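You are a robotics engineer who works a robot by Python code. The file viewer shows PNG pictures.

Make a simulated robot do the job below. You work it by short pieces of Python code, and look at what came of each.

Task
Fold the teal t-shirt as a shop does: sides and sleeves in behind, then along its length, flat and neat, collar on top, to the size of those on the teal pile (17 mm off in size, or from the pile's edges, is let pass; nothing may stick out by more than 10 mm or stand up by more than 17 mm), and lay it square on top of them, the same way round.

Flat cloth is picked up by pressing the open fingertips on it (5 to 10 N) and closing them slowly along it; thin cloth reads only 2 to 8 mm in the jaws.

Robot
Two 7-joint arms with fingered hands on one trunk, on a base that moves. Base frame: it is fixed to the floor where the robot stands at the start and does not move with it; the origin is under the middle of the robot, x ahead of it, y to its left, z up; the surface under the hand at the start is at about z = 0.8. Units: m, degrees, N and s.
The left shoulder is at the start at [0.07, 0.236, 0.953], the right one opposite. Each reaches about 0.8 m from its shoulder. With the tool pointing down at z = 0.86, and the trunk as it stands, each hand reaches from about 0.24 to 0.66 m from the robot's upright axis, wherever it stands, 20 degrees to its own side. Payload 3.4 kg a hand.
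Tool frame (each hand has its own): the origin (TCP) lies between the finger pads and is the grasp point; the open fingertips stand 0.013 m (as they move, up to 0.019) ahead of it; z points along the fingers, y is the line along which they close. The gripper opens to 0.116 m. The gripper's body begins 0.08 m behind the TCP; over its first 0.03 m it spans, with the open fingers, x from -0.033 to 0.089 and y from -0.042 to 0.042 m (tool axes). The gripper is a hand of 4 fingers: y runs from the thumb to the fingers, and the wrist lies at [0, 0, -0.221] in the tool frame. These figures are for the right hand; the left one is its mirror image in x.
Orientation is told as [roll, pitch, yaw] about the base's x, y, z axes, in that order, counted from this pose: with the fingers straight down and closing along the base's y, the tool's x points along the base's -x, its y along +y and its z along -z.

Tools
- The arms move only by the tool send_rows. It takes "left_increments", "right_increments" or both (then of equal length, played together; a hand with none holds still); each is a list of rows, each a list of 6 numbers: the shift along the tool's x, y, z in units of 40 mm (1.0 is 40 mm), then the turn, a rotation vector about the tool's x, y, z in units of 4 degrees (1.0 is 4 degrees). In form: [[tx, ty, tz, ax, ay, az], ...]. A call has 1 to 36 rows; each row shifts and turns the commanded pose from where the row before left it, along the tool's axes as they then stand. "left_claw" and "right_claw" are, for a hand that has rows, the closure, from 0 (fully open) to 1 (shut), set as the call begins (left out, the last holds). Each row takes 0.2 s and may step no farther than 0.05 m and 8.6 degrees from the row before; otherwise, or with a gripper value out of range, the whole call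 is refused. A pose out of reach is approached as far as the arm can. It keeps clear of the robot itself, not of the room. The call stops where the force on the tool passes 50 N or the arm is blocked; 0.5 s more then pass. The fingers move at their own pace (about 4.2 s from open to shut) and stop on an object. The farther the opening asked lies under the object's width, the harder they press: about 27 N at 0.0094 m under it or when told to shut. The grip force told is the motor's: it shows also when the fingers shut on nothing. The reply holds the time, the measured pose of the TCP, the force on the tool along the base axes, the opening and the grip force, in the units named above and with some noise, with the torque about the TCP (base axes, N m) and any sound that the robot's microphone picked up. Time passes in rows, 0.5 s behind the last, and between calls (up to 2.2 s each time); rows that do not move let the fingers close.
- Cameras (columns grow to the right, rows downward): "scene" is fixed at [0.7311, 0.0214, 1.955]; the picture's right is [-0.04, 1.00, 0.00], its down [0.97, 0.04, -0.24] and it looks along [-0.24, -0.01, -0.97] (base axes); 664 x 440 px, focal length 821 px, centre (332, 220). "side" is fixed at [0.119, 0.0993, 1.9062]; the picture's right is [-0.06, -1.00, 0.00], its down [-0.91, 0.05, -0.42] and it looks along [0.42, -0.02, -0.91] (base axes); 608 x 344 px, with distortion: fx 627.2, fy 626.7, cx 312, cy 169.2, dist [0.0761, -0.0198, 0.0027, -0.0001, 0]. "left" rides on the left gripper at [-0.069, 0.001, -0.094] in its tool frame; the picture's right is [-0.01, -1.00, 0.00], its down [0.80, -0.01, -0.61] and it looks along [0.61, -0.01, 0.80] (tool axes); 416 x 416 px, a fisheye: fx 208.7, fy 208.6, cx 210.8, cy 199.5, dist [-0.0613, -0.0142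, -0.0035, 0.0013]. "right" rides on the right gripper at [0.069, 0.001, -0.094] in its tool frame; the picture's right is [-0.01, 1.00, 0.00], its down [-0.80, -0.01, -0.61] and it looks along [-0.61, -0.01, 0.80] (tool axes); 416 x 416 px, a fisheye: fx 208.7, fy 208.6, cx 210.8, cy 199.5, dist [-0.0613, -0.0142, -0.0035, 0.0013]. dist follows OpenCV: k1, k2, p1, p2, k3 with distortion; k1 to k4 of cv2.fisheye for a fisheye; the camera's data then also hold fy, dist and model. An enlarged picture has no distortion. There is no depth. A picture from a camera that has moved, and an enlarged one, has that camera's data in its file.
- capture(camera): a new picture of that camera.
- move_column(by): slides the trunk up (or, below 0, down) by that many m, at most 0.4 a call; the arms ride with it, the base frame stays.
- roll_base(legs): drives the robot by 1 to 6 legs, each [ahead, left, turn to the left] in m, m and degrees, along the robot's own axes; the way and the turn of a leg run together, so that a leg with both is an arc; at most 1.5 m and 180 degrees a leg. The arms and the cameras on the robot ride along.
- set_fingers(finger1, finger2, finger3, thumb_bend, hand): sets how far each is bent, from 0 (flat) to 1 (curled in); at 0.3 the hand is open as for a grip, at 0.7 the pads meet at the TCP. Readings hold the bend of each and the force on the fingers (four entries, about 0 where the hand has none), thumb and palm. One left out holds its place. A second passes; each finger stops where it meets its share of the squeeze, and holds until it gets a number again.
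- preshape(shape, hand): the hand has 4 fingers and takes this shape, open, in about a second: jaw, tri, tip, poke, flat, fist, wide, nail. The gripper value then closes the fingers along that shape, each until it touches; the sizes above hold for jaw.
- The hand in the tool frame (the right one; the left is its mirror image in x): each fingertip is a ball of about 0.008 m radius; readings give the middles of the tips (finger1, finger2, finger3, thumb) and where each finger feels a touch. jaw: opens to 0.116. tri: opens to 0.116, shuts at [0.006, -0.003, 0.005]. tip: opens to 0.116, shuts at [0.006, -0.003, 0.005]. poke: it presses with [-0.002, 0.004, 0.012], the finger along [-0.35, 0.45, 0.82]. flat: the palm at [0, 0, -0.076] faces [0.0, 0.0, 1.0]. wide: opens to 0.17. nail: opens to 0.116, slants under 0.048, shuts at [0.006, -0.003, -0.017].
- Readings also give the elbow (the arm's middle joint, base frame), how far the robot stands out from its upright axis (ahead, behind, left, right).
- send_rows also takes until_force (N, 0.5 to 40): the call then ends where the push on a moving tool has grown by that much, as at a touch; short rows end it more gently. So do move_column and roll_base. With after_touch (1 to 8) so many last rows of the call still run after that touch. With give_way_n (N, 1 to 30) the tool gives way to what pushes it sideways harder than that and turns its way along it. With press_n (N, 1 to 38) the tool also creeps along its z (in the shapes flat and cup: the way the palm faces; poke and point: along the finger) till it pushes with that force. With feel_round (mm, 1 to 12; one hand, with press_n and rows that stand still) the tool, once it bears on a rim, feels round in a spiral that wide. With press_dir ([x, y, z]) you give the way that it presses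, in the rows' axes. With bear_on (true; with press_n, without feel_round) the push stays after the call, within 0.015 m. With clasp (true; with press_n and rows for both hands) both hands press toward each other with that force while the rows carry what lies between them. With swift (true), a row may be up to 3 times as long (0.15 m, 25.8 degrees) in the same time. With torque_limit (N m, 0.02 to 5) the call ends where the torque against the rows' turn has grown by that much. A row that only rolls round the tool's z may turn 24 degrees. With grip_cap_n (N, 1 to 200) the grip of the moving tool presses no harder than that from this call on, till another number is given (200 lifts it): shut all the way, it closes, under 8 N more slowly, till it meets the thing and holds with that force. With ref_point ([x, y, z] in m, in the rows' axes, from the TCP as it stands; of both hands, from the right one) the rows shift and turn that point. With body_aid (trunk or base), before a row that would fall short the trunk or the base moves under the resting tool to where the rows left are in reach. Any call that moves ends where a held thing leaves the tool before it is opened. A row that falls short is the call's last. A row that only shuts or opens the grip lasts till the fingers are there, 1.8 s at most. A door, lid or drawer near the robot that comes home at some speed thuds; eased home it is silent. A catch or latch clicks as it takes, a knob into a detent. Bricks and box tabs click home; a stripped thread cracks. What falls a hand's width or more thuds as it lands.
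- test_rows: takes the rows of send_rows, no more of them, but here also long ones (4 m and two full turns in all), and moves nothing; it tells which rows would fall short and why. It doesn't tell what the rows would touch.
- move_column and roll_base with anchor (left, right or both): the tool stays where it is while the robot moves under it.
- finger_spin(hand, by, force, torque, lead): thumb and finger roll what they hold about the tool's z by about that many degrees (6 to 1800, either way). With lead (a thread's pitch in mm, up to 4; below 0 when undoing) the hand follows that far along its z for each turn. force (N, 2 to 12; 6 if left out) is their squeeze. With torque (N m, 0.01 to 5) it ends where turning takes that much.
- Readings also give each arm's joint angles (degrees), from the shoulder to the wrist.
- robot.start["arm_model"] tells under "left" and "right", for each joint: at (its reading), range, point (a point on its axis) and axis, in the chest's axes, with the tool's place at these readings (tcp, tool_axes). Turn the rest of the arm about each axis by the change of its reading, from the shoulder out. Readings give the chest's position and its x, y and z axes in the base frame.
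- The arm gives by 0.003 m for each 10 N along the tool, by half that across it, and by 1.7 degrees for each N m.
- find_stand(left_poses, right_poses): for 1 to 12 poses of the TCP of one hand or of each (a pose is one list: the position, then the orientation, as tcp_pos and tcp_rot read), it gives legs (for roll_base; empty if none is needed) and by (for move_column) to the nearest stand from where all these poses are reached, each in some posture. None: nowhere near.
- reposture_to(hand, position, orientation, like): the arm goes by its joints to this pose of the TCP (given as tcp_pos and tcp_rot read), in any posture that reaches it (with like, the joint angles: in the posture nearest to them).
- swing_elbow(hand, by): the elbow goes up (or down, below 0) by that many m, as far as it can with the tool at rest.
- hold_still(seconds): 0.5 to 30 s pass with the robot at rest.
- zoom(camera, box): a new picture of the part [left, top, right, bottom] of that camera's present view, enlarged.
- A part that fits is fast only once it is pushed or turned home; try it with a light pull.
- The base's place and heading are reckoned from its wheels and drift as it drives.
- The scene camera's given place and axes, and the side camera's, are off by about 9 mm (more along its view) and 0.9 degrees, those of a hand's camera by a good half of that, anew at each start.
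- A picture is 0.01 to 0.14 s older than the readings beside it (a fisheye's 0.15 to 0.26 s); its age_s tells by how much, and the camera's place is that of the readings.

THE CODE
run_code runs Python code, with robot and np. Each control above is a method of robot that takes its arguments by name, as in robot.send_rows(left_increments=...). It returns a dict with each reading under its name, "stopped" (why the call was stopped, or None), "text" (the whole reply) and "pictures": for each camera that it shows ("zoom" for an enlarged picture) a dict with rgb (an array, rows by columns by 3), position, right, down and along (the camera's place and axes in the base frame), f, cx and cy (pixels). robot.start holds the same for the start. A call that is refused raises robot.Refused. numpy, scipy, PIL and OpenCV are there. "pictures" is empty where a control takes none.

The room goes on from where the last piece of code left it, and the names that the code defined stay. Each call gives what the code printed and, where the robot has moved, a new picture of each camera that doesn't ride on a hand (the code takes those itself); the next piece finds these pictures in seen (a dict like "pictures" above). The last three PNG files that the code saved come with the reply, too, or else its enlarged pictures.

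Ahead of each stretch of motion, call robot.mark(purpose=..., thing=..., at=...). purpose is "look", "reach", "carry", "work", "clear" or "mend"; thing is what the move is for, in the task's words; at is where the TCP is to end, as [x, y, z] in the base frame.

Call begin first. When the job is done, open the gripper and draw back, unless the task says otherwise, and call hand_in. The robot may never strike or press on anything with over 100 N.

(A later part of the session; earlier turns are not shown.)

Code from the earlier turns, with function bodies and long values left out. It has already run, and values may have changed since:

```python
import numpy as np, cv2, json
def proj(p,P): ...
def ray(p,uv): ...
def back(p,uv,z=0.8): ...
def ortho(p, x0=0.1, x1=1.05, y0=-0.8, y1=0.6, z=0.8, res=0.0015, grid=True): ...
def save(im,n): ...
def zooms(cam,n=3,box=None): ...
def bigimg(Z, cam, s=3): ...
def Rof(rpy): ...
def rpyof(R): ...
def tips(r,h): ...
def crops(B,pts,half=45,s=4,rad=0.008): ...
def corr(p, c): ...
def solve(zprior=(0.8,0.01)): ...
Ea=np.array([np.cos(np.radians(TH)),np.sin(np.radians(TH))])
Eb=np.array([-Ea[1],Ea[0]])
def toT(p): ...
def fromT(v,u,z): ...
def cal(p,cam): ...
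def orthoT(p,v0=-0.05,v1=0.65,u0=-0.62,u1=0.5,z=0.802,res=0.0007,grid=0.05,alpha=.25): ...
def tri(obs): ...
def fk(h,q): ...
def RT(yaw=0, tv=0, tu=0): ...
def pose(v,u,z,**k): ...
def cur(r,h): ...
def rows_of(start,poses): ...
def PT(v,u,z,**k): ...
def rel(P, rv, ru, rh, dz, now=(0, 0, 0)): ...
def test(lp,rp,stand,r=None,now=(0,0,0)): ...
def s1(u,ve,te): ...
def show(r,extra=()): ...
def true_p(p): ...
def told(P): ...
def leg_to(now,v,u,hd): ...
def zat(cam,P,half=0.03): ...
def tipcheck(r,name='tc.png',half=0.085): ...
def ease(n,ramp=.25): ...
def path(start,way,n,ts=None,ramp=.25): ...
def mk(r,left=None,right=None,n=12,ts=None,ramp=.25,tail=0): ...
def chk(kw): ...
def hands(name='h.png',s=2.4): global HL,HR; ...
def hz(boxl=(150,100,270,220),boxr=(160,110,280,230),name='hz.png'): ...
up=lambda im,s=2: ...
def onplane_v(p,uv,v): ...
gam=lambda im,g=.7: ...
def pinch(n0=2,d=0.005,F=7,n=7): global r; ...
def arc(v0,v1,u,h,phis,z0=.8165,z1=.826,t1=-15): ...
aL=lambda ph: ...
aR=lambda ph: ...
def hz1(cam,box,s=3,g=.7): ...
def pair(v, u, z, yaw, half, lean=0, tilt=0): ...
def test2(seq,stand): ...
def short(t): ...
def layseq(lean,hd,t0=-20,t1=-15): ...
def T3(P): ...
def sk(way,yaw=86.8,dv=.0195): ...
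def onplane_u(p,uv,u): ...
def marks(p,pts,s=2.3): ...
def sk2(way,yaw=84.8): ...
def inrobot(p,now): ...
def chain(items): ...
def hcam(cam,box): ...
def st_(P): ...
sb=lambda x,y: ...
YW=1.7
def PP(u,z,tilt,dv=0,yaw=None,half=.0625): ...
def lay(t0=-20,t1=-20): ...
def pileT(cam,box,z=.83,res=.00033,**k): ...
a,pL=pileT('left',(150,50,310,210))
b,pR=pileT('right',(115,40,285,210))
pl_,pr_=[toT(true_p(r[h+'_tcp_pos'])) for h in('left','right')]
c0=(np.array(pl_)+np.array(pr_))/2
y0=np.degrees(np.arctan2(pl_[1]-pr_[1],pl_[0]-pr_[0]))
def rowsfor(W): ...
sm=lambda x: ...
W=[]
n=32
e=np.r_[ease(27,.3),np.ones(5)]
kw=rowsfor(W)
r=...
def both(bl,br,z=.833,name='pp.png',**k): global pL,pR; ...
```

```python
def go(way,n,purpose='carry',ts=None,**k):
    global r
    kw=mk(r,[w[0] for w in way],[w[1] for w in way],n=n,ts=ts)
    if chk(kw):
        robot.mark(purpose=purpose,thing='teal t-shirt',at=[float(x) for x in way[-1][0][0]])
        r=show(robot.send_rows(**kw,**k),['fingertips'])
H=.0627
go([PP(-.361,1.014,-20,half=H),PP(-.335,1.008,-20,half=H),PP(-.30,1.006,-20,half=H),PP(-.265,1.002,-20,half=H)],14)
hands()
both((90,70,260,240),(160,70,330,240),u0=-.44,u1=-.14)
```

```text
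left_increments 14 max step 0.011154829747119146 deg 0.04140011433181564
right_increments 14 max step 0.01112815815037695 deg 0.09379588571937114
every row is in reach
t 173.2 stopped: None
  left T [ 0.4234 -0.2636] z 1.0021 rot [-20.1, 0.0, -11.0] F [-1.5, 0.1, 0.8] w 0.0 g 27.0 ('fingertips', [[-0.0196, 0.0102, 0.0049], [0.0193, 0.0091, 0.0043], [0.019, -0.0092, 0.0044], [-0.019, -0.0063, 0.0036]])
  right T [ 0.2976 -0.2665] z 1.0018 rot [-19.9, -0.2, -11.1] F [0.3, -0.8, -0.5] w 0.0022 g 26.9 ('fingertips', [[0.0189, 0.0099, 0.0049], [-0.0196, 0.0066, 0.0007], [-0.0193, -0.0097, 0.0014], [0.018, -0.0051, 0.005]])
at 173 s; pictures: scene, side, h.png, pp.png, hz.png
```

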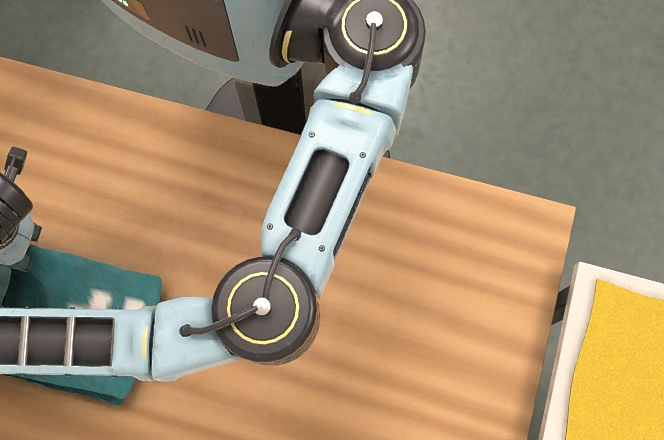

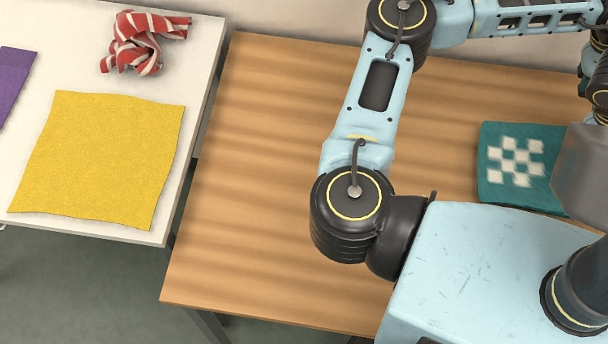

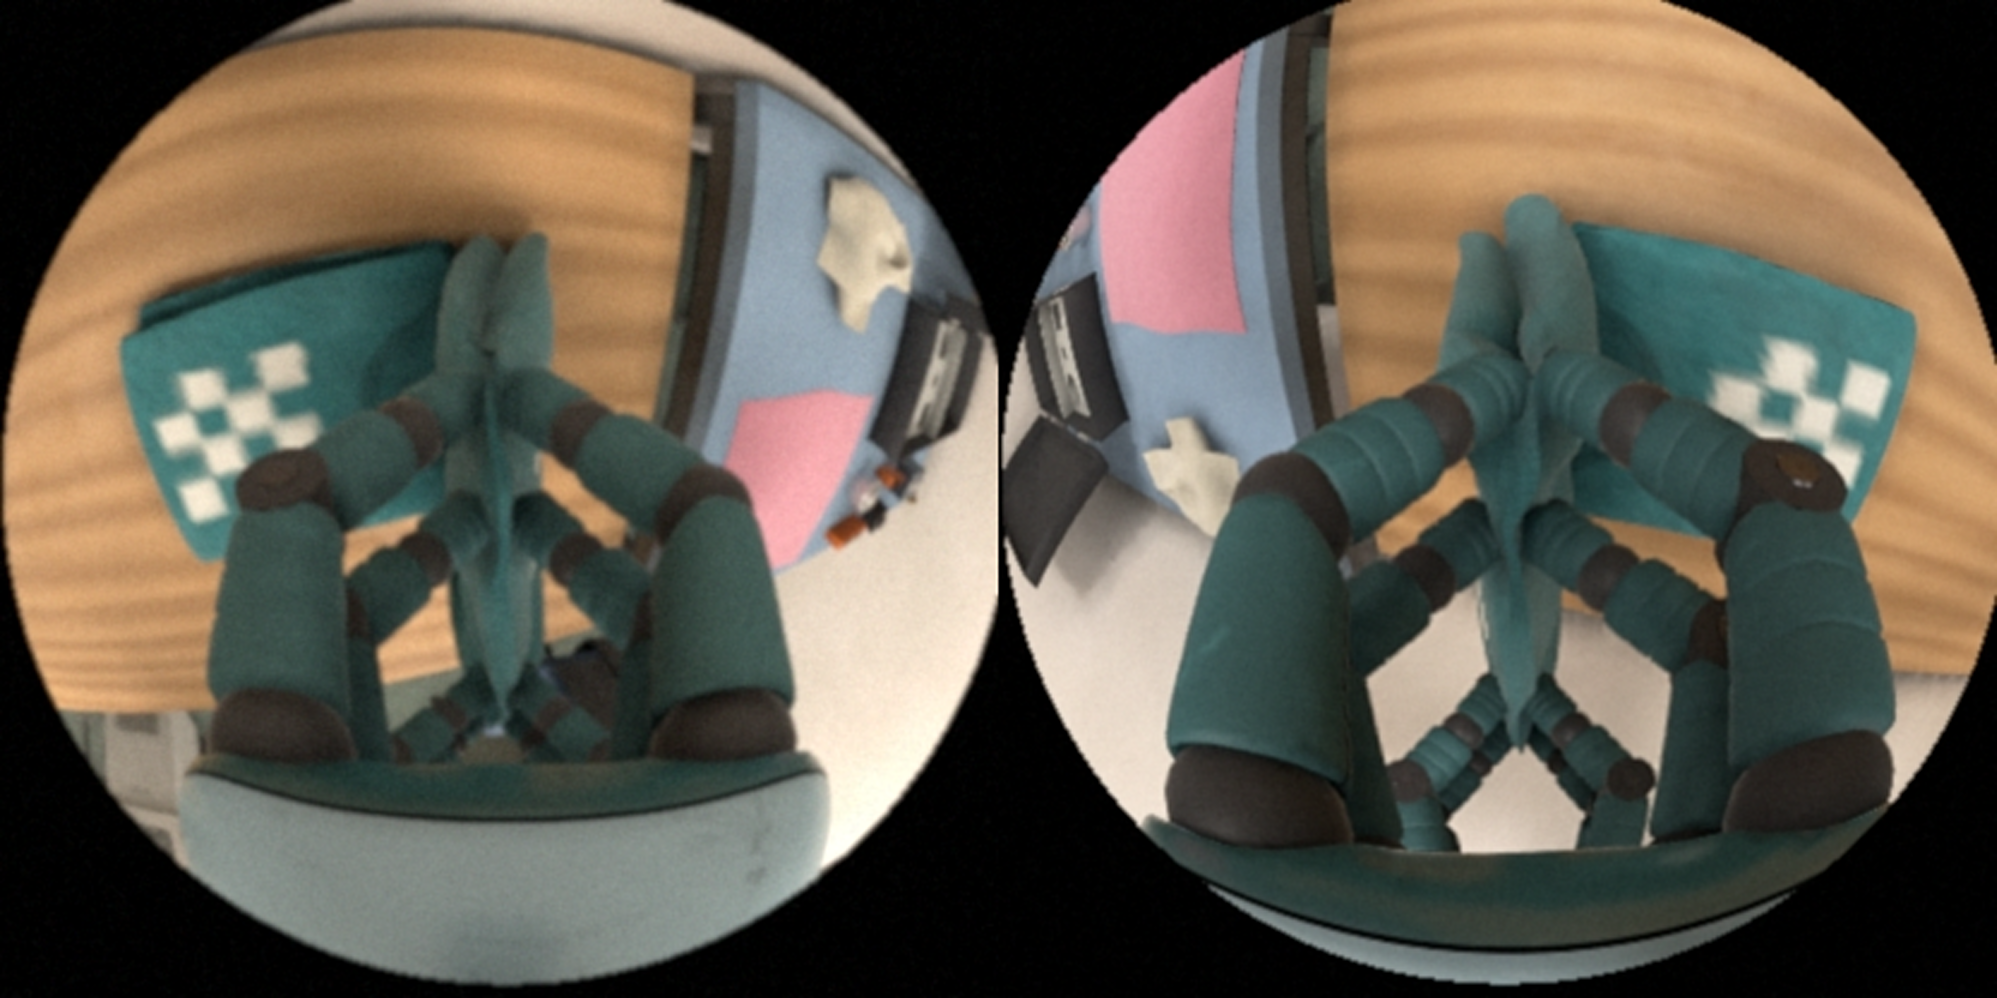

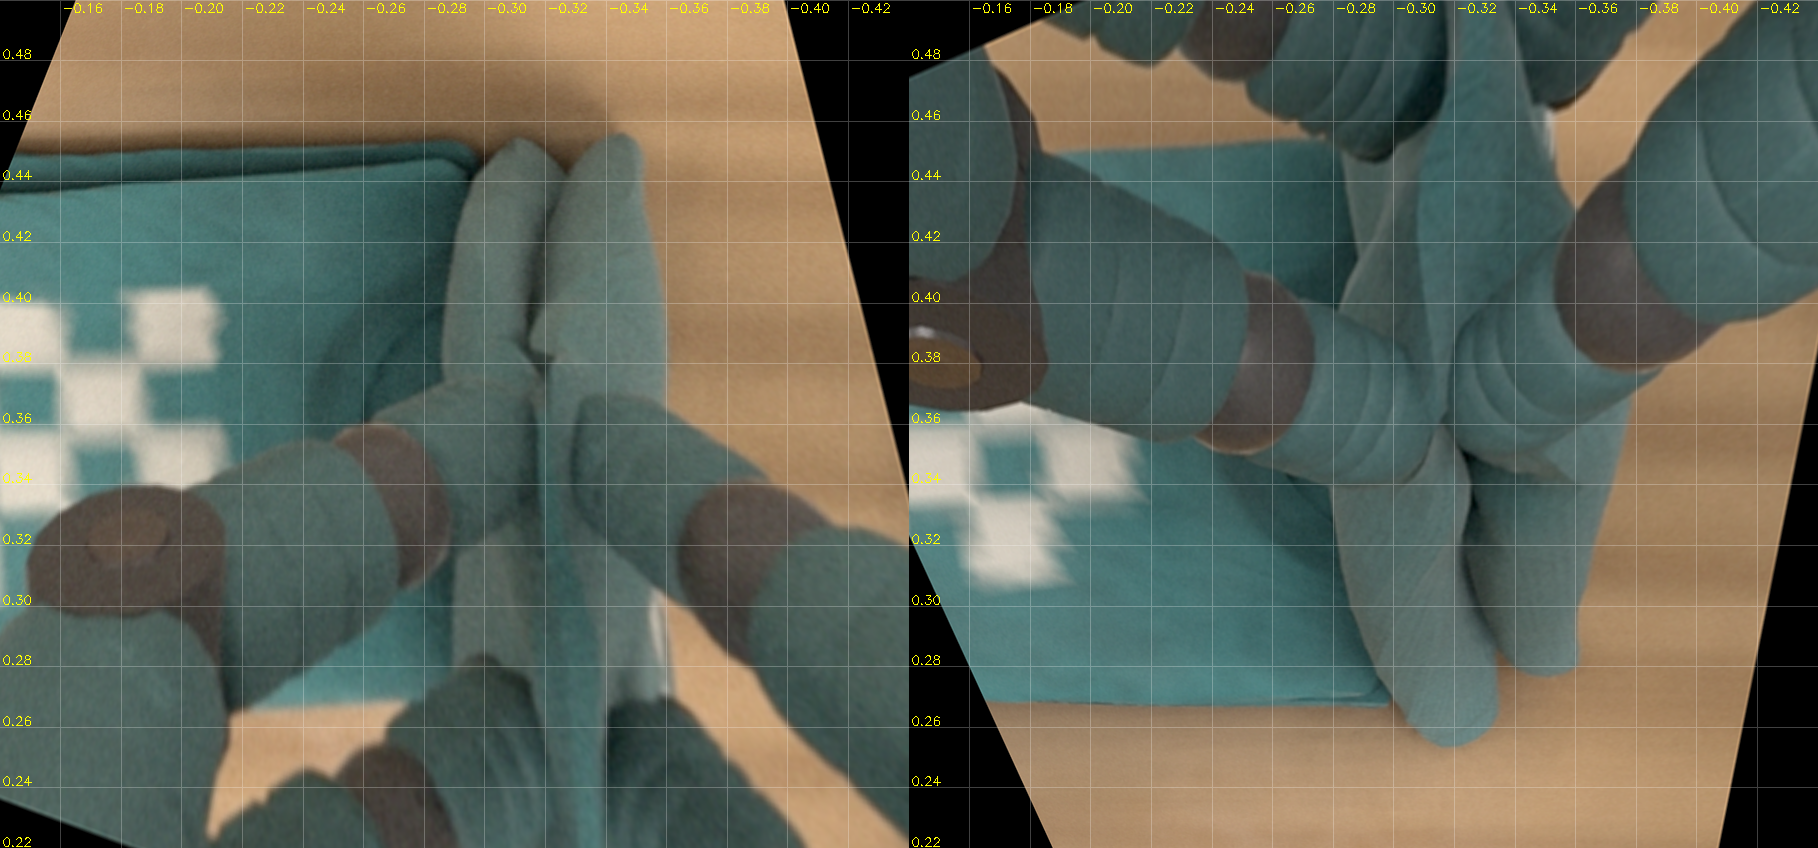

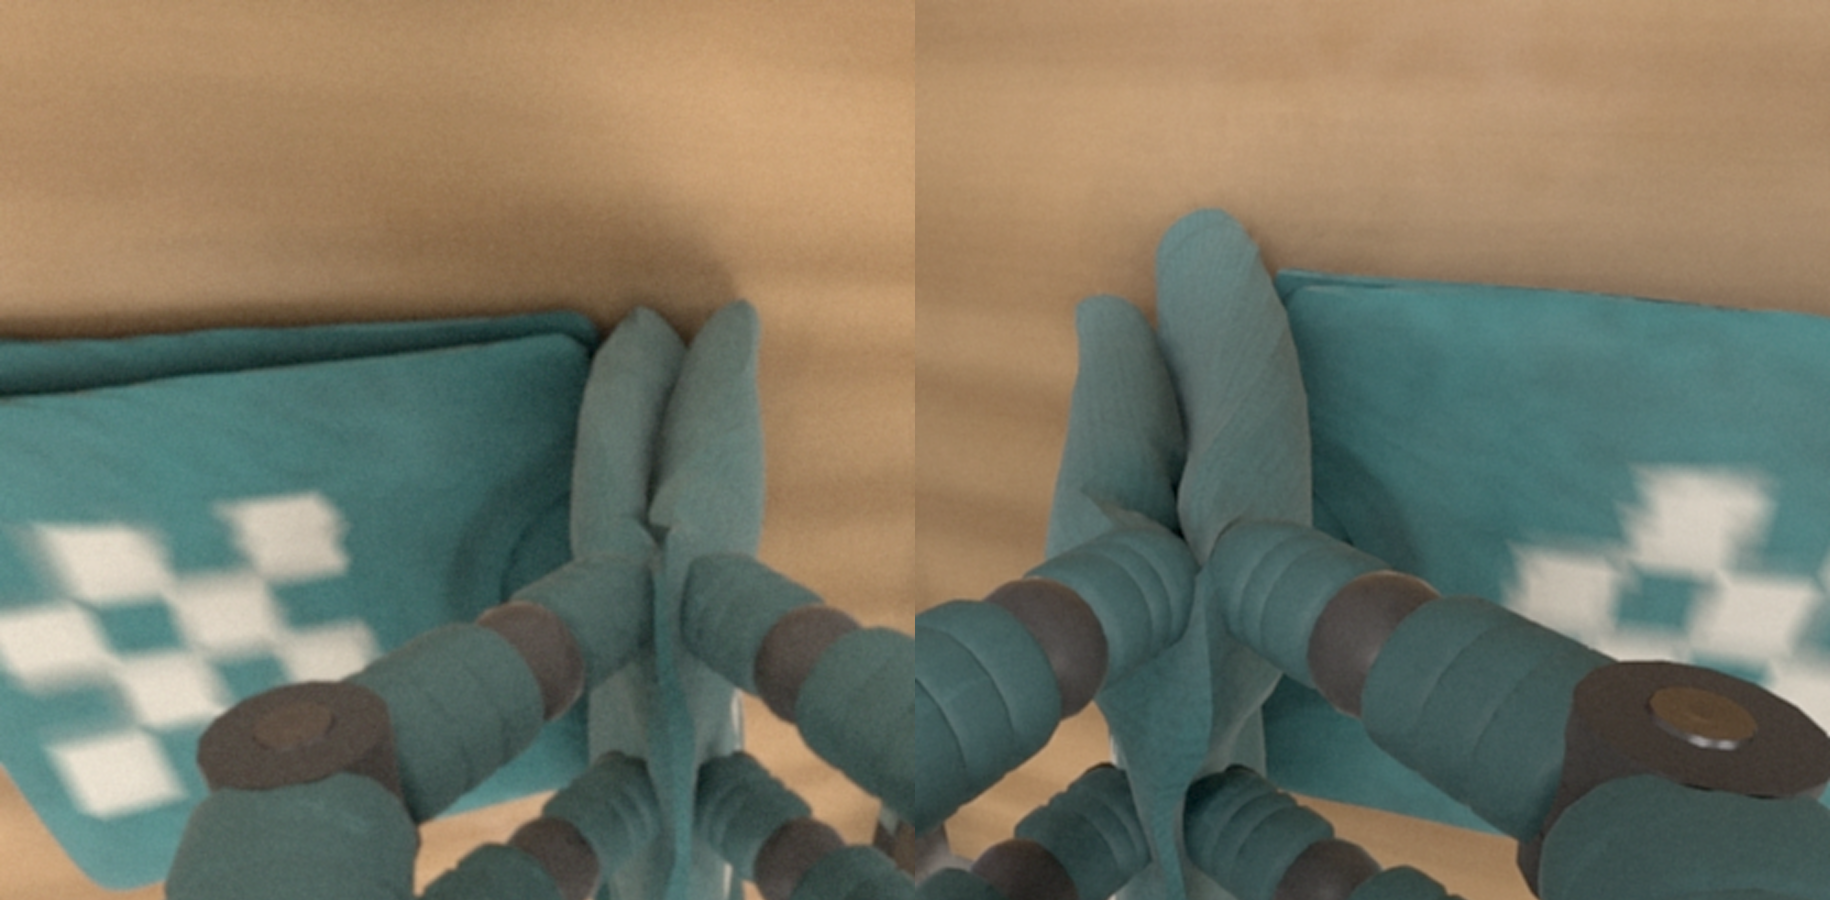

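```python
go([PP(-.237,.991,-20,half=H),PP(-.208,.972,-20,half=H)],8)
hands()
both((110,70,290,250),(130,70,310,250),u0=-.41,u1=-.11)
```

```text
left_increments 8 max step 0.010352437527996307 deg 0.06261755798649313
right_increments 8 max step 0.010213911723426764 deg 0.08876361998102103
every row is in reach
t 175.3 stopped: None
  left T [ 0.4218 -0.2056] z 0.9715 rot [-20.1, 0.1, -11.4] F [-1.4, 0.1, 0.7] w 0.0 g 26.7 ('fingertips', [[-0.0196, 0.0102, 0.0049], [0.0193, 0.0091, 0.0043], [0.019, -0.0092, 0.0044], [-0.019, -0.0063, 0.0036]])
  right T [ 0.2967 -0.2101] z 0.972 rot [-20.0, 0.0, -11.1] F [-0.7, -0.4, -0.5] w 0.0022 g 27.2 ('fingertips', [[0.0189, 0.0099, 0.0049], [-0.0196, 0.0066, 0.0007], [-0.0193, -0.0097, 0.0014], [0.018, -0.0051, 0.005]])
at 175 s; pictures: scene, side, h.png, pp.png, hz.png
```

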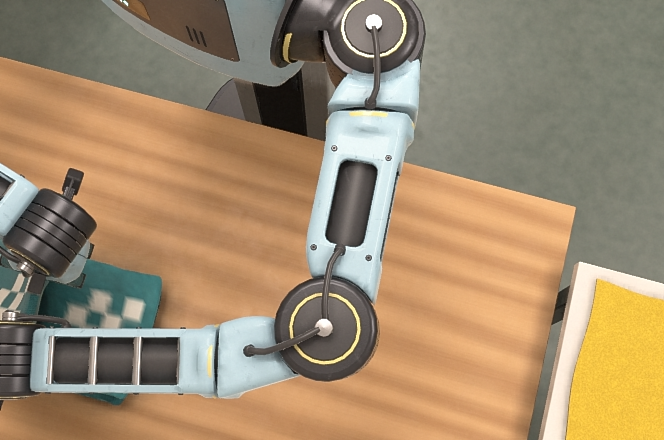

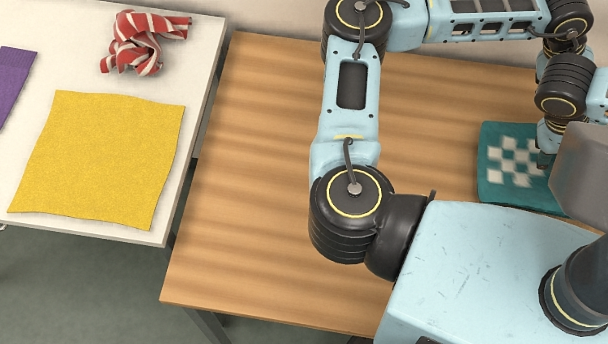

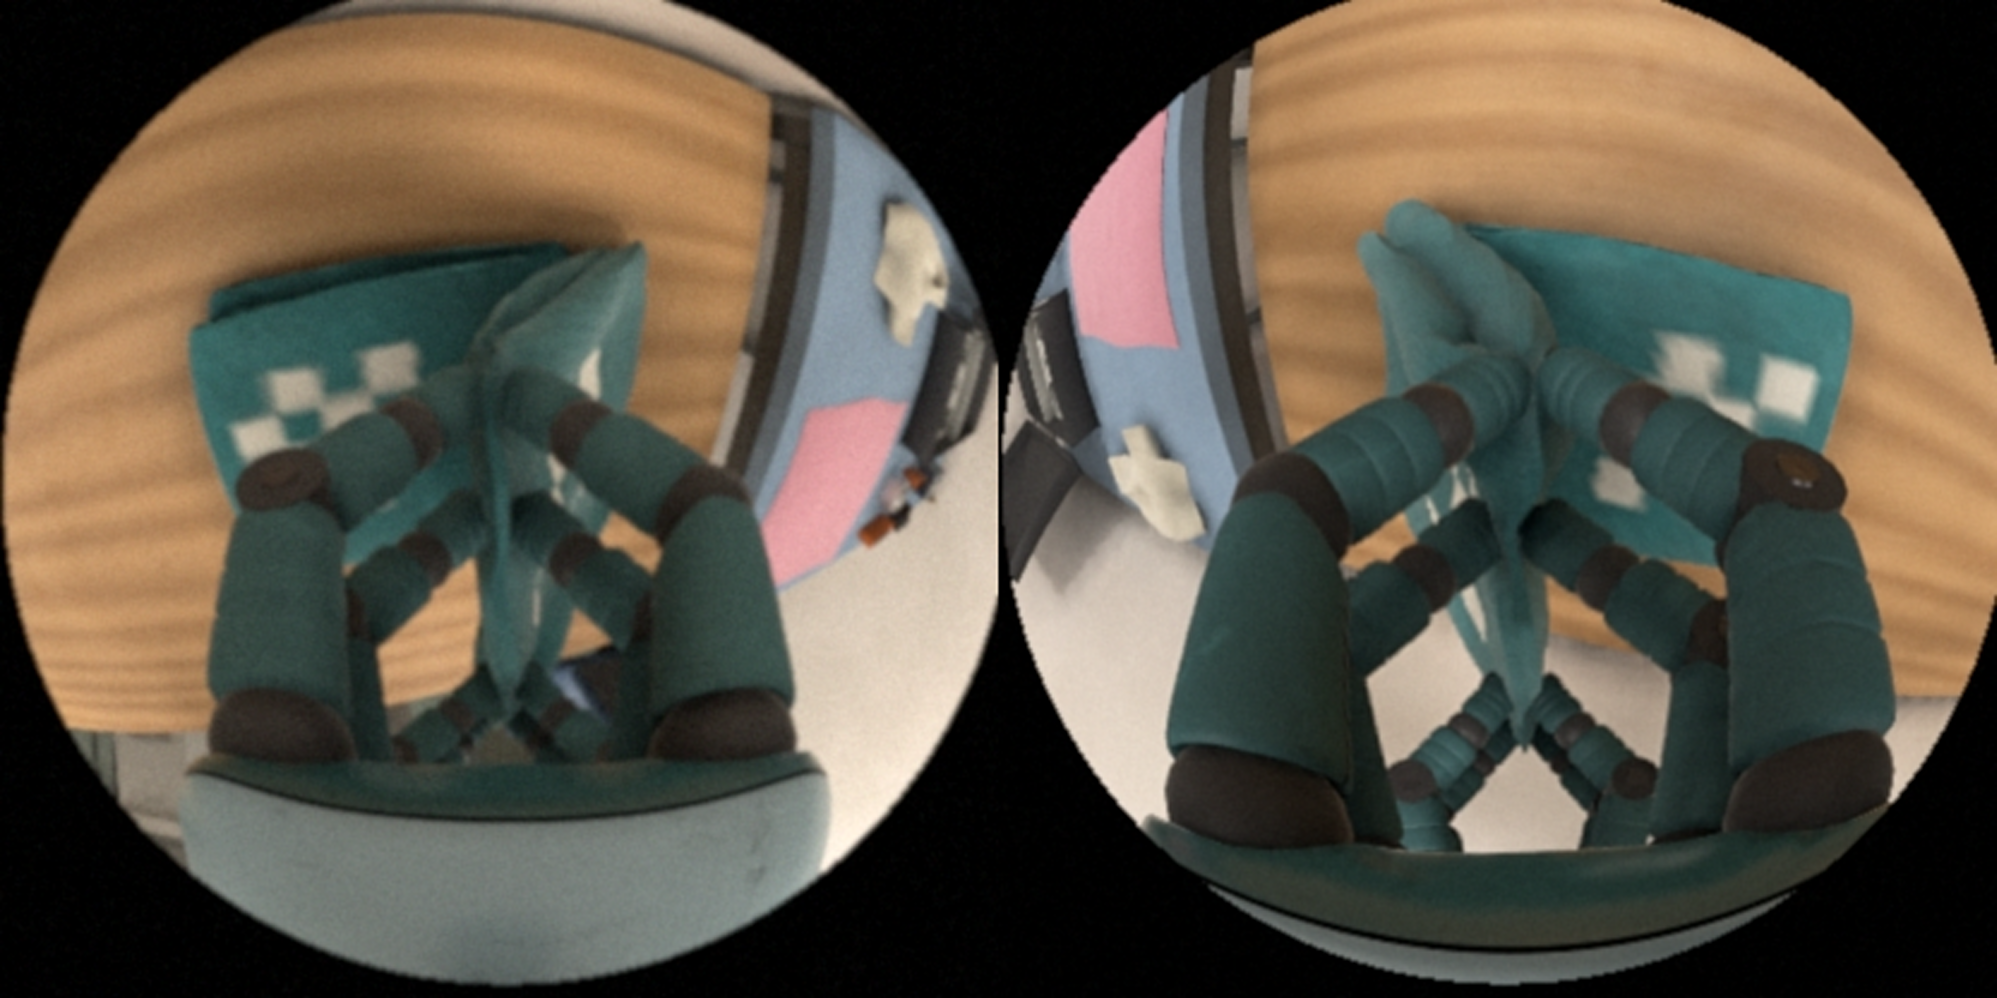

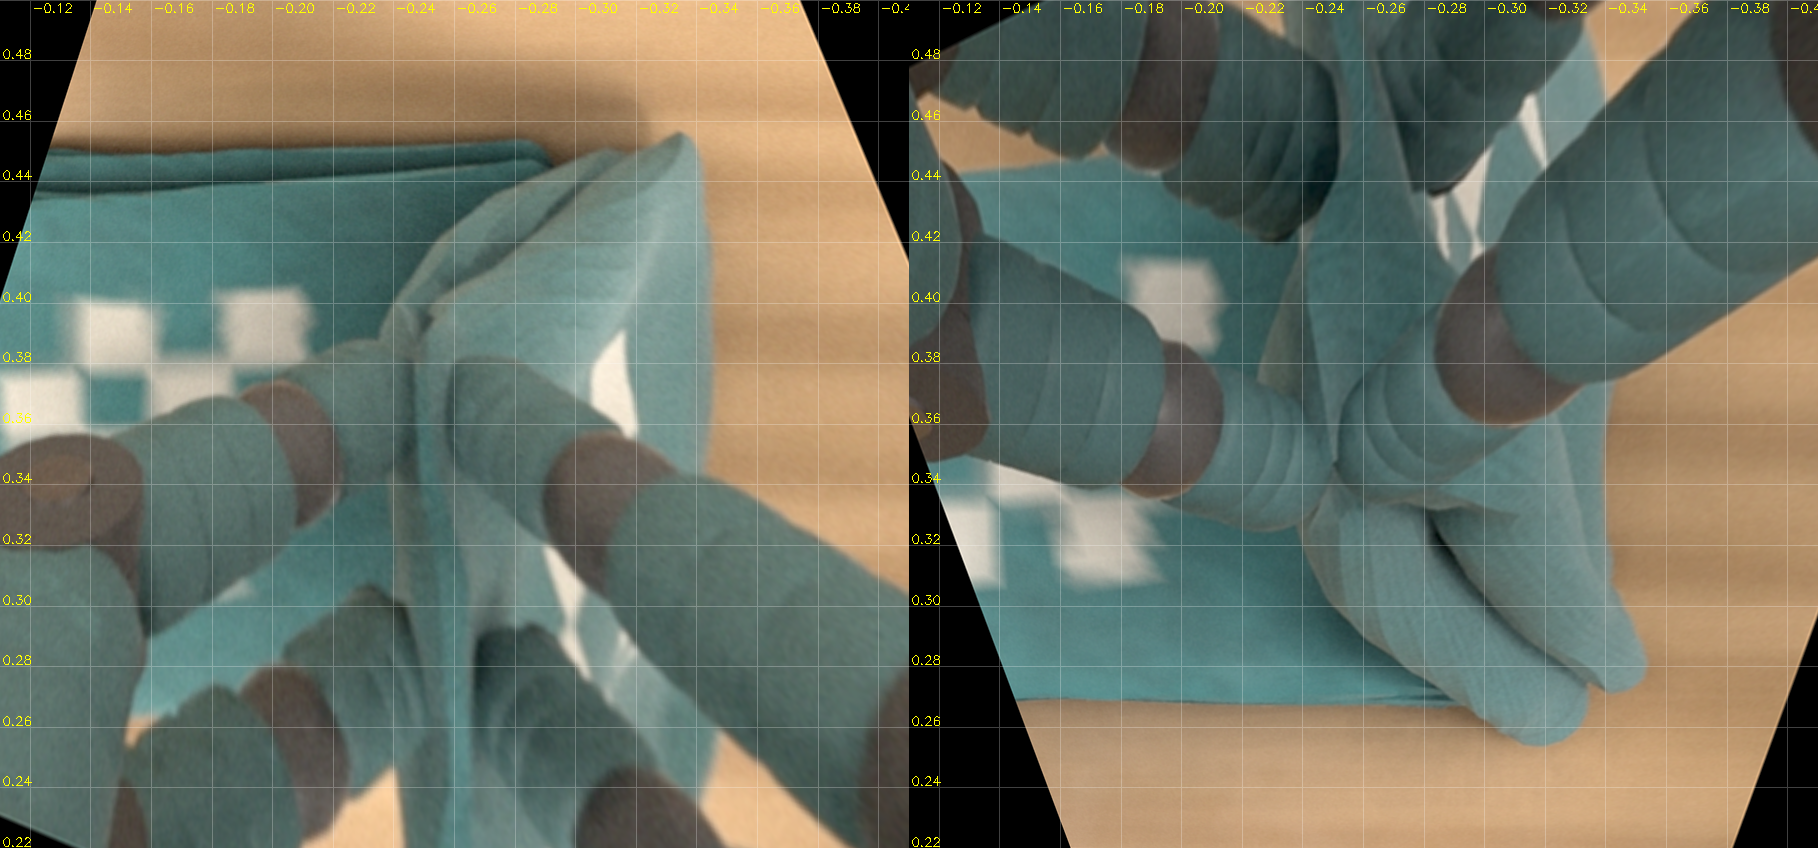

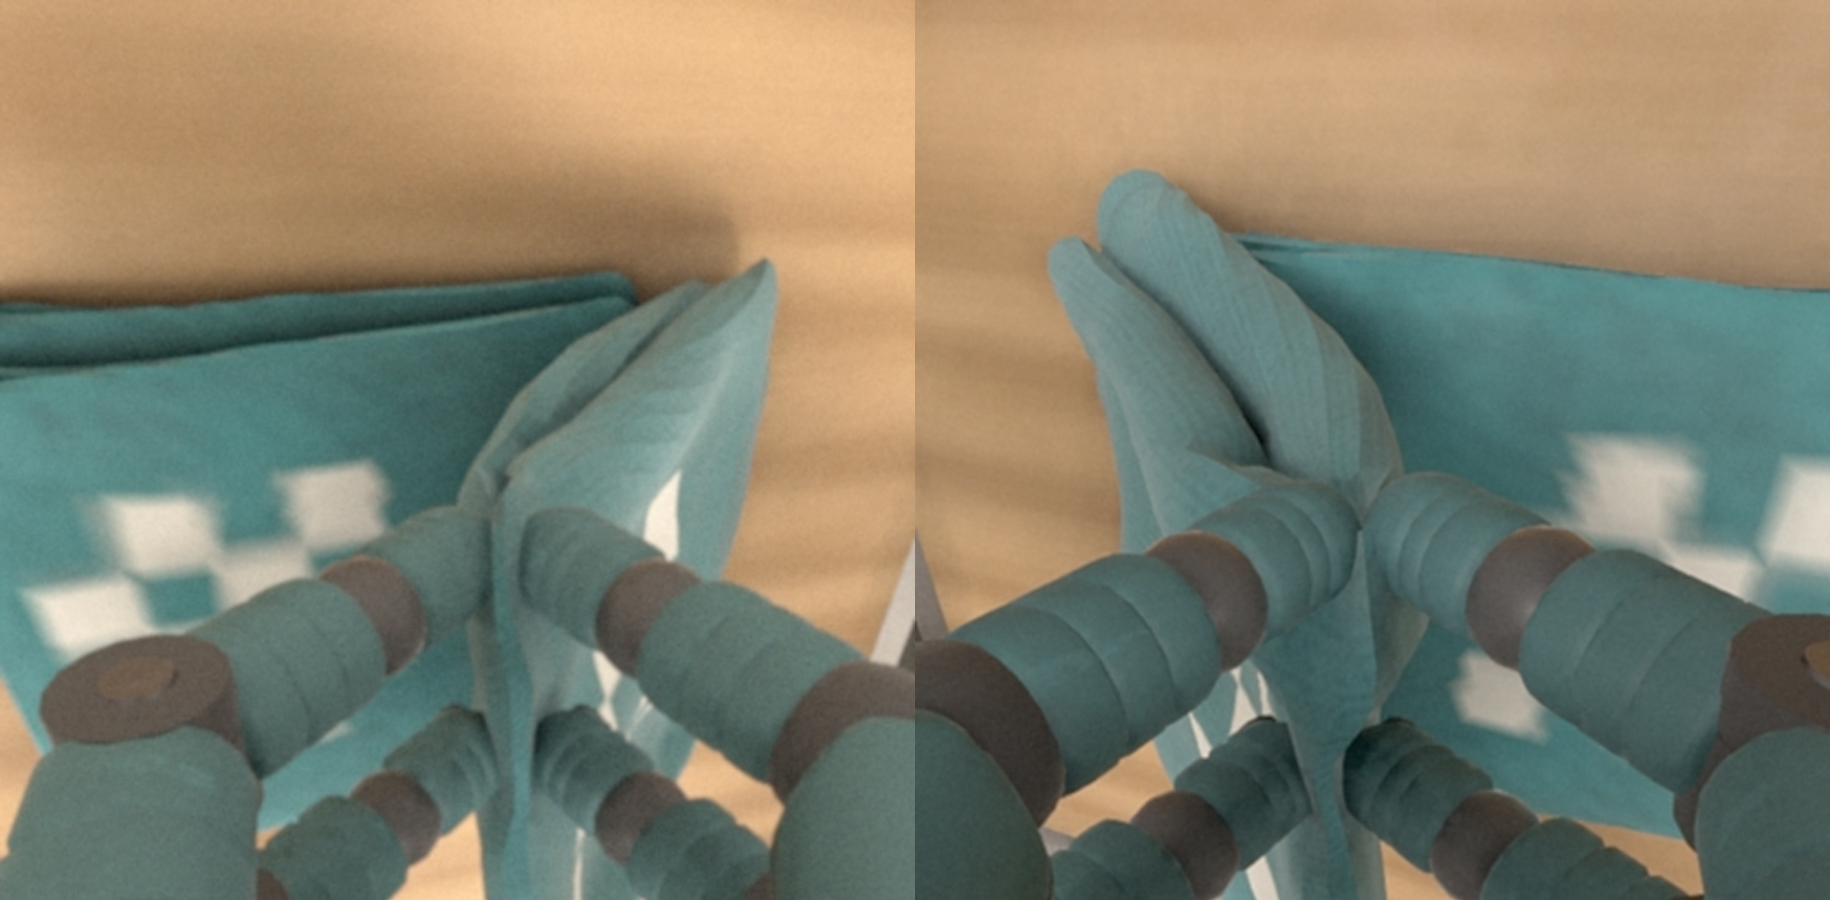

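```python
a=hz1('right',(135,70,225,160),s=2.3,g=.8); b=hz1('left',(195,80,285,170),s=2.3,g=.8)
save(np.hstack([b,a]),'hz.png')
a=zat('scene',fromT(.28,-.29,.84),.06); save(up(gam(a['rgb']),2),'z.png')
```

```text
at 175 s; pictures: hz.png, z.png
```

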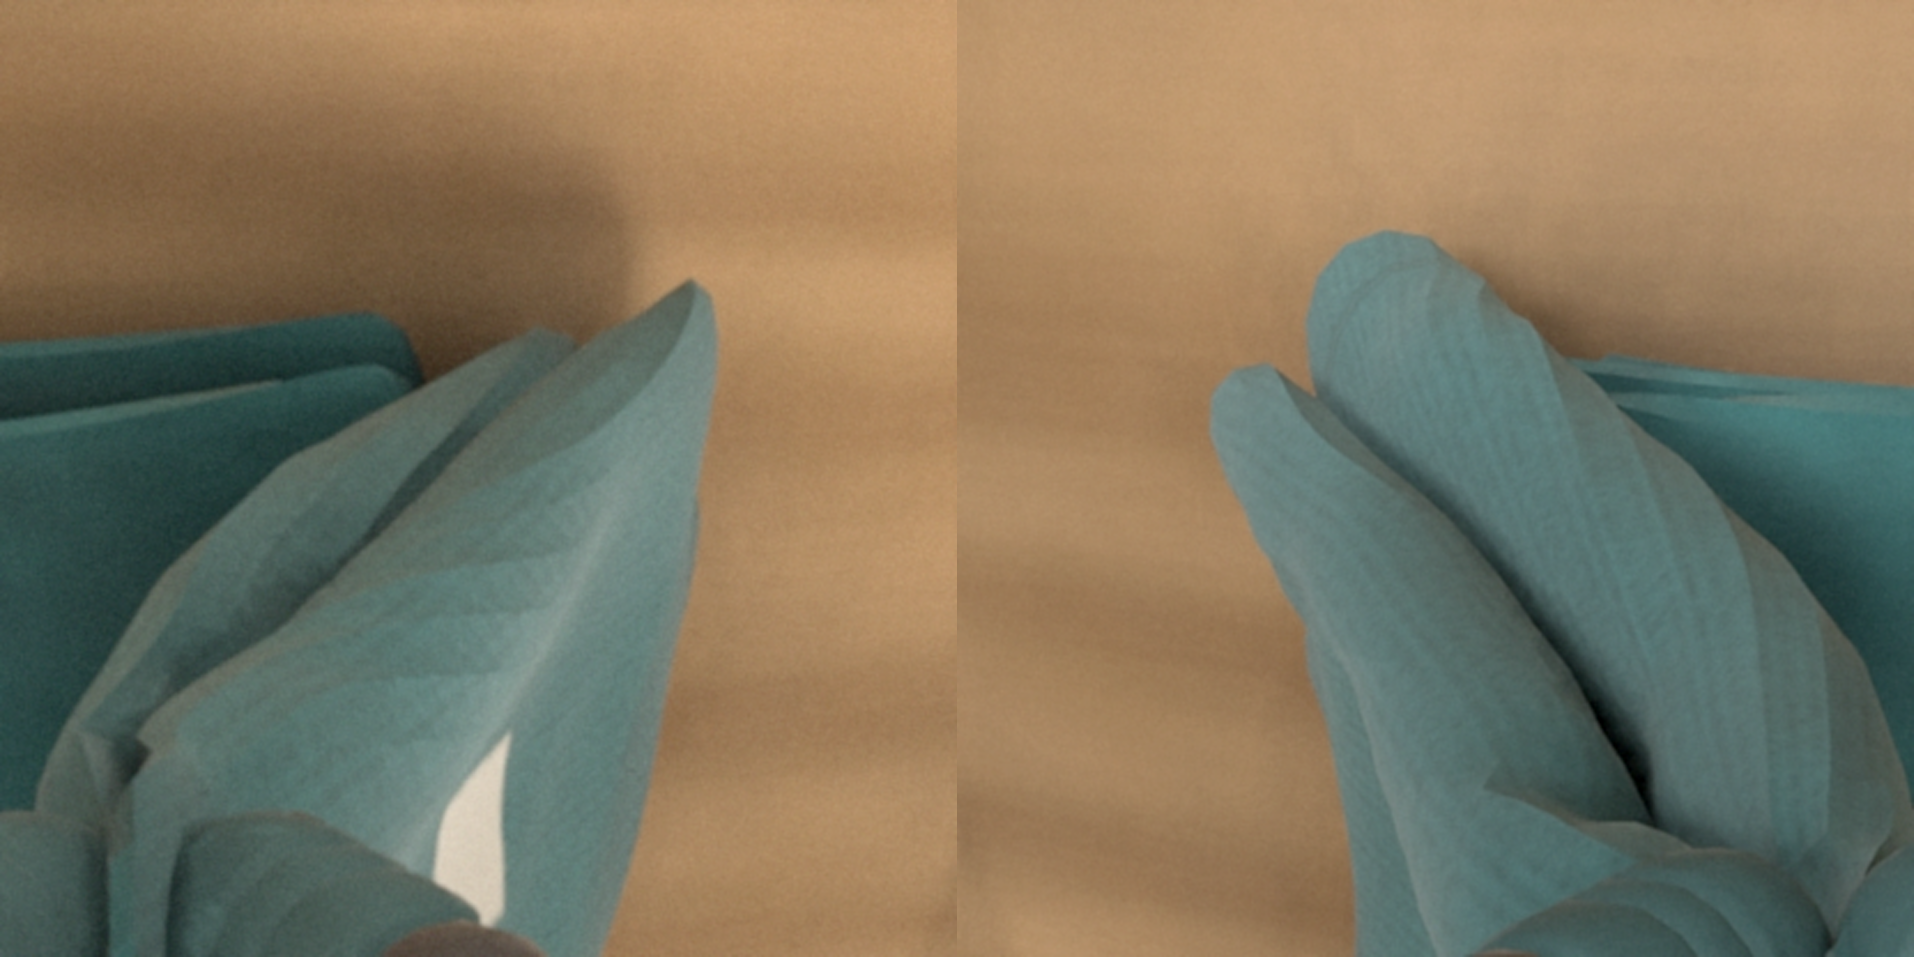

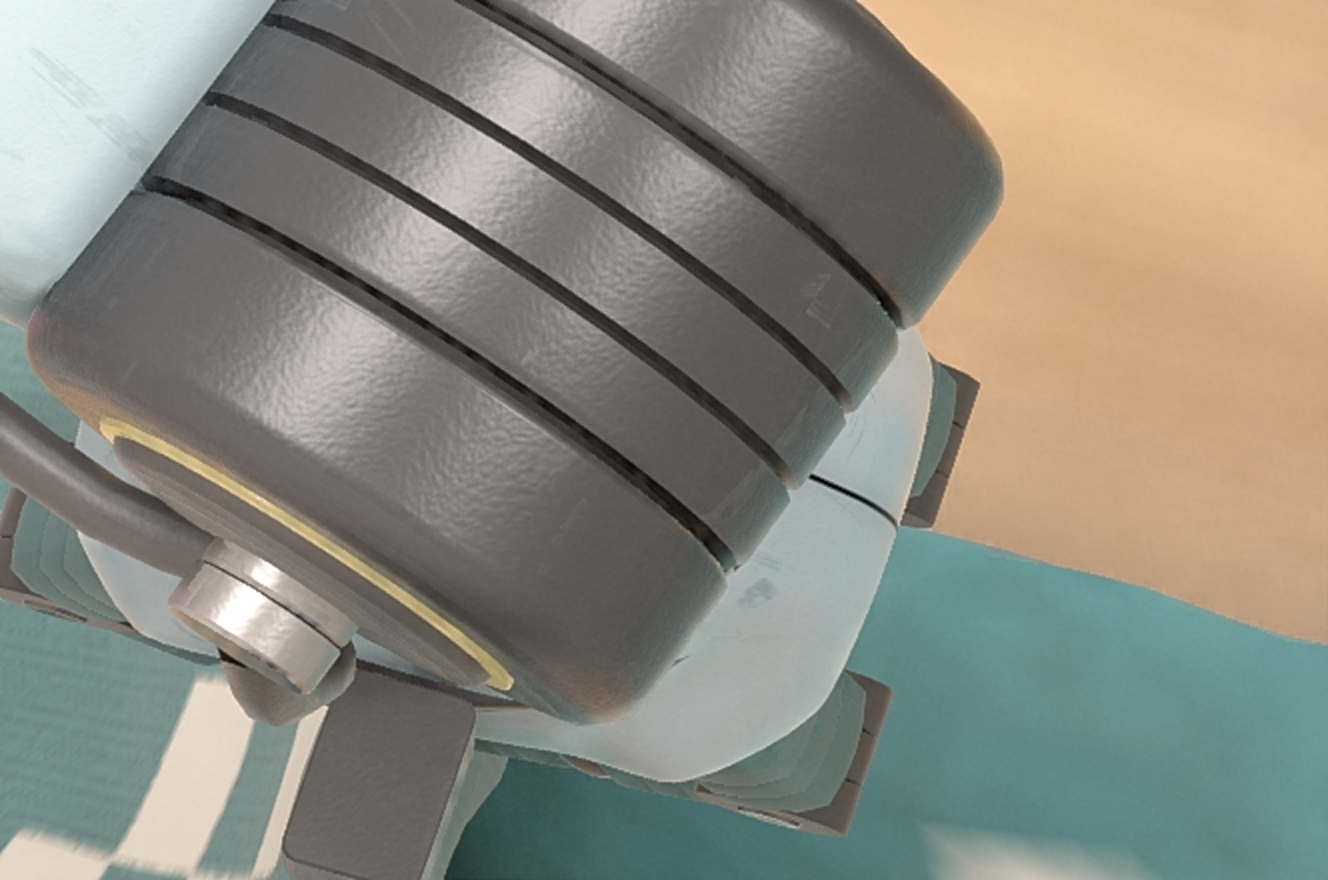

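```python
go([PP(-.168,.94,-20,half=H),PP(-.136,.903,-20,half=H)],10)
hands()
both((140,70,350,280),(70,60,280,270),u0=-.37,u1=-.07,z=.84)
```

```text
left_increments 10 max step 0.012619236925294508 deg 0.09921704932936089
right_increments 10 max step 0.012738756163773249 deg 0.008296071800357512
every row is in reach
t 178.6 stopped: None
  left T [ 0.4184 -0.134 ] z 0.9037 rot [-20.1, 0.1, -11.4] F [-1.2, -0.2, 1.2] w 0.0 g 26.3 ('fingertips', [[-0.0196, 0.0102, 0.0049], [0.0193, 0.0091, 0.0043], [0.019, -0.0092, 0.0044], [-0.019, -0.0063, 0.0036]])
  right T [ 0.2938 -0.1384] z 0.9027 rot [-20.0, -0.1, -11.1] F [0.4, 0.3, 0.0] w 0.0022 g 27.1 ('fingertips', [[0.0189, 0.0099, 0.0049], [-0.0196, 0.0066, 0.0007], [-0.0193, -0.0097, 0.0014], [0.018, -0.0051, 0.005]])
at 179 s; pictures: scene, side, h.png, pp.png, hz.png
```

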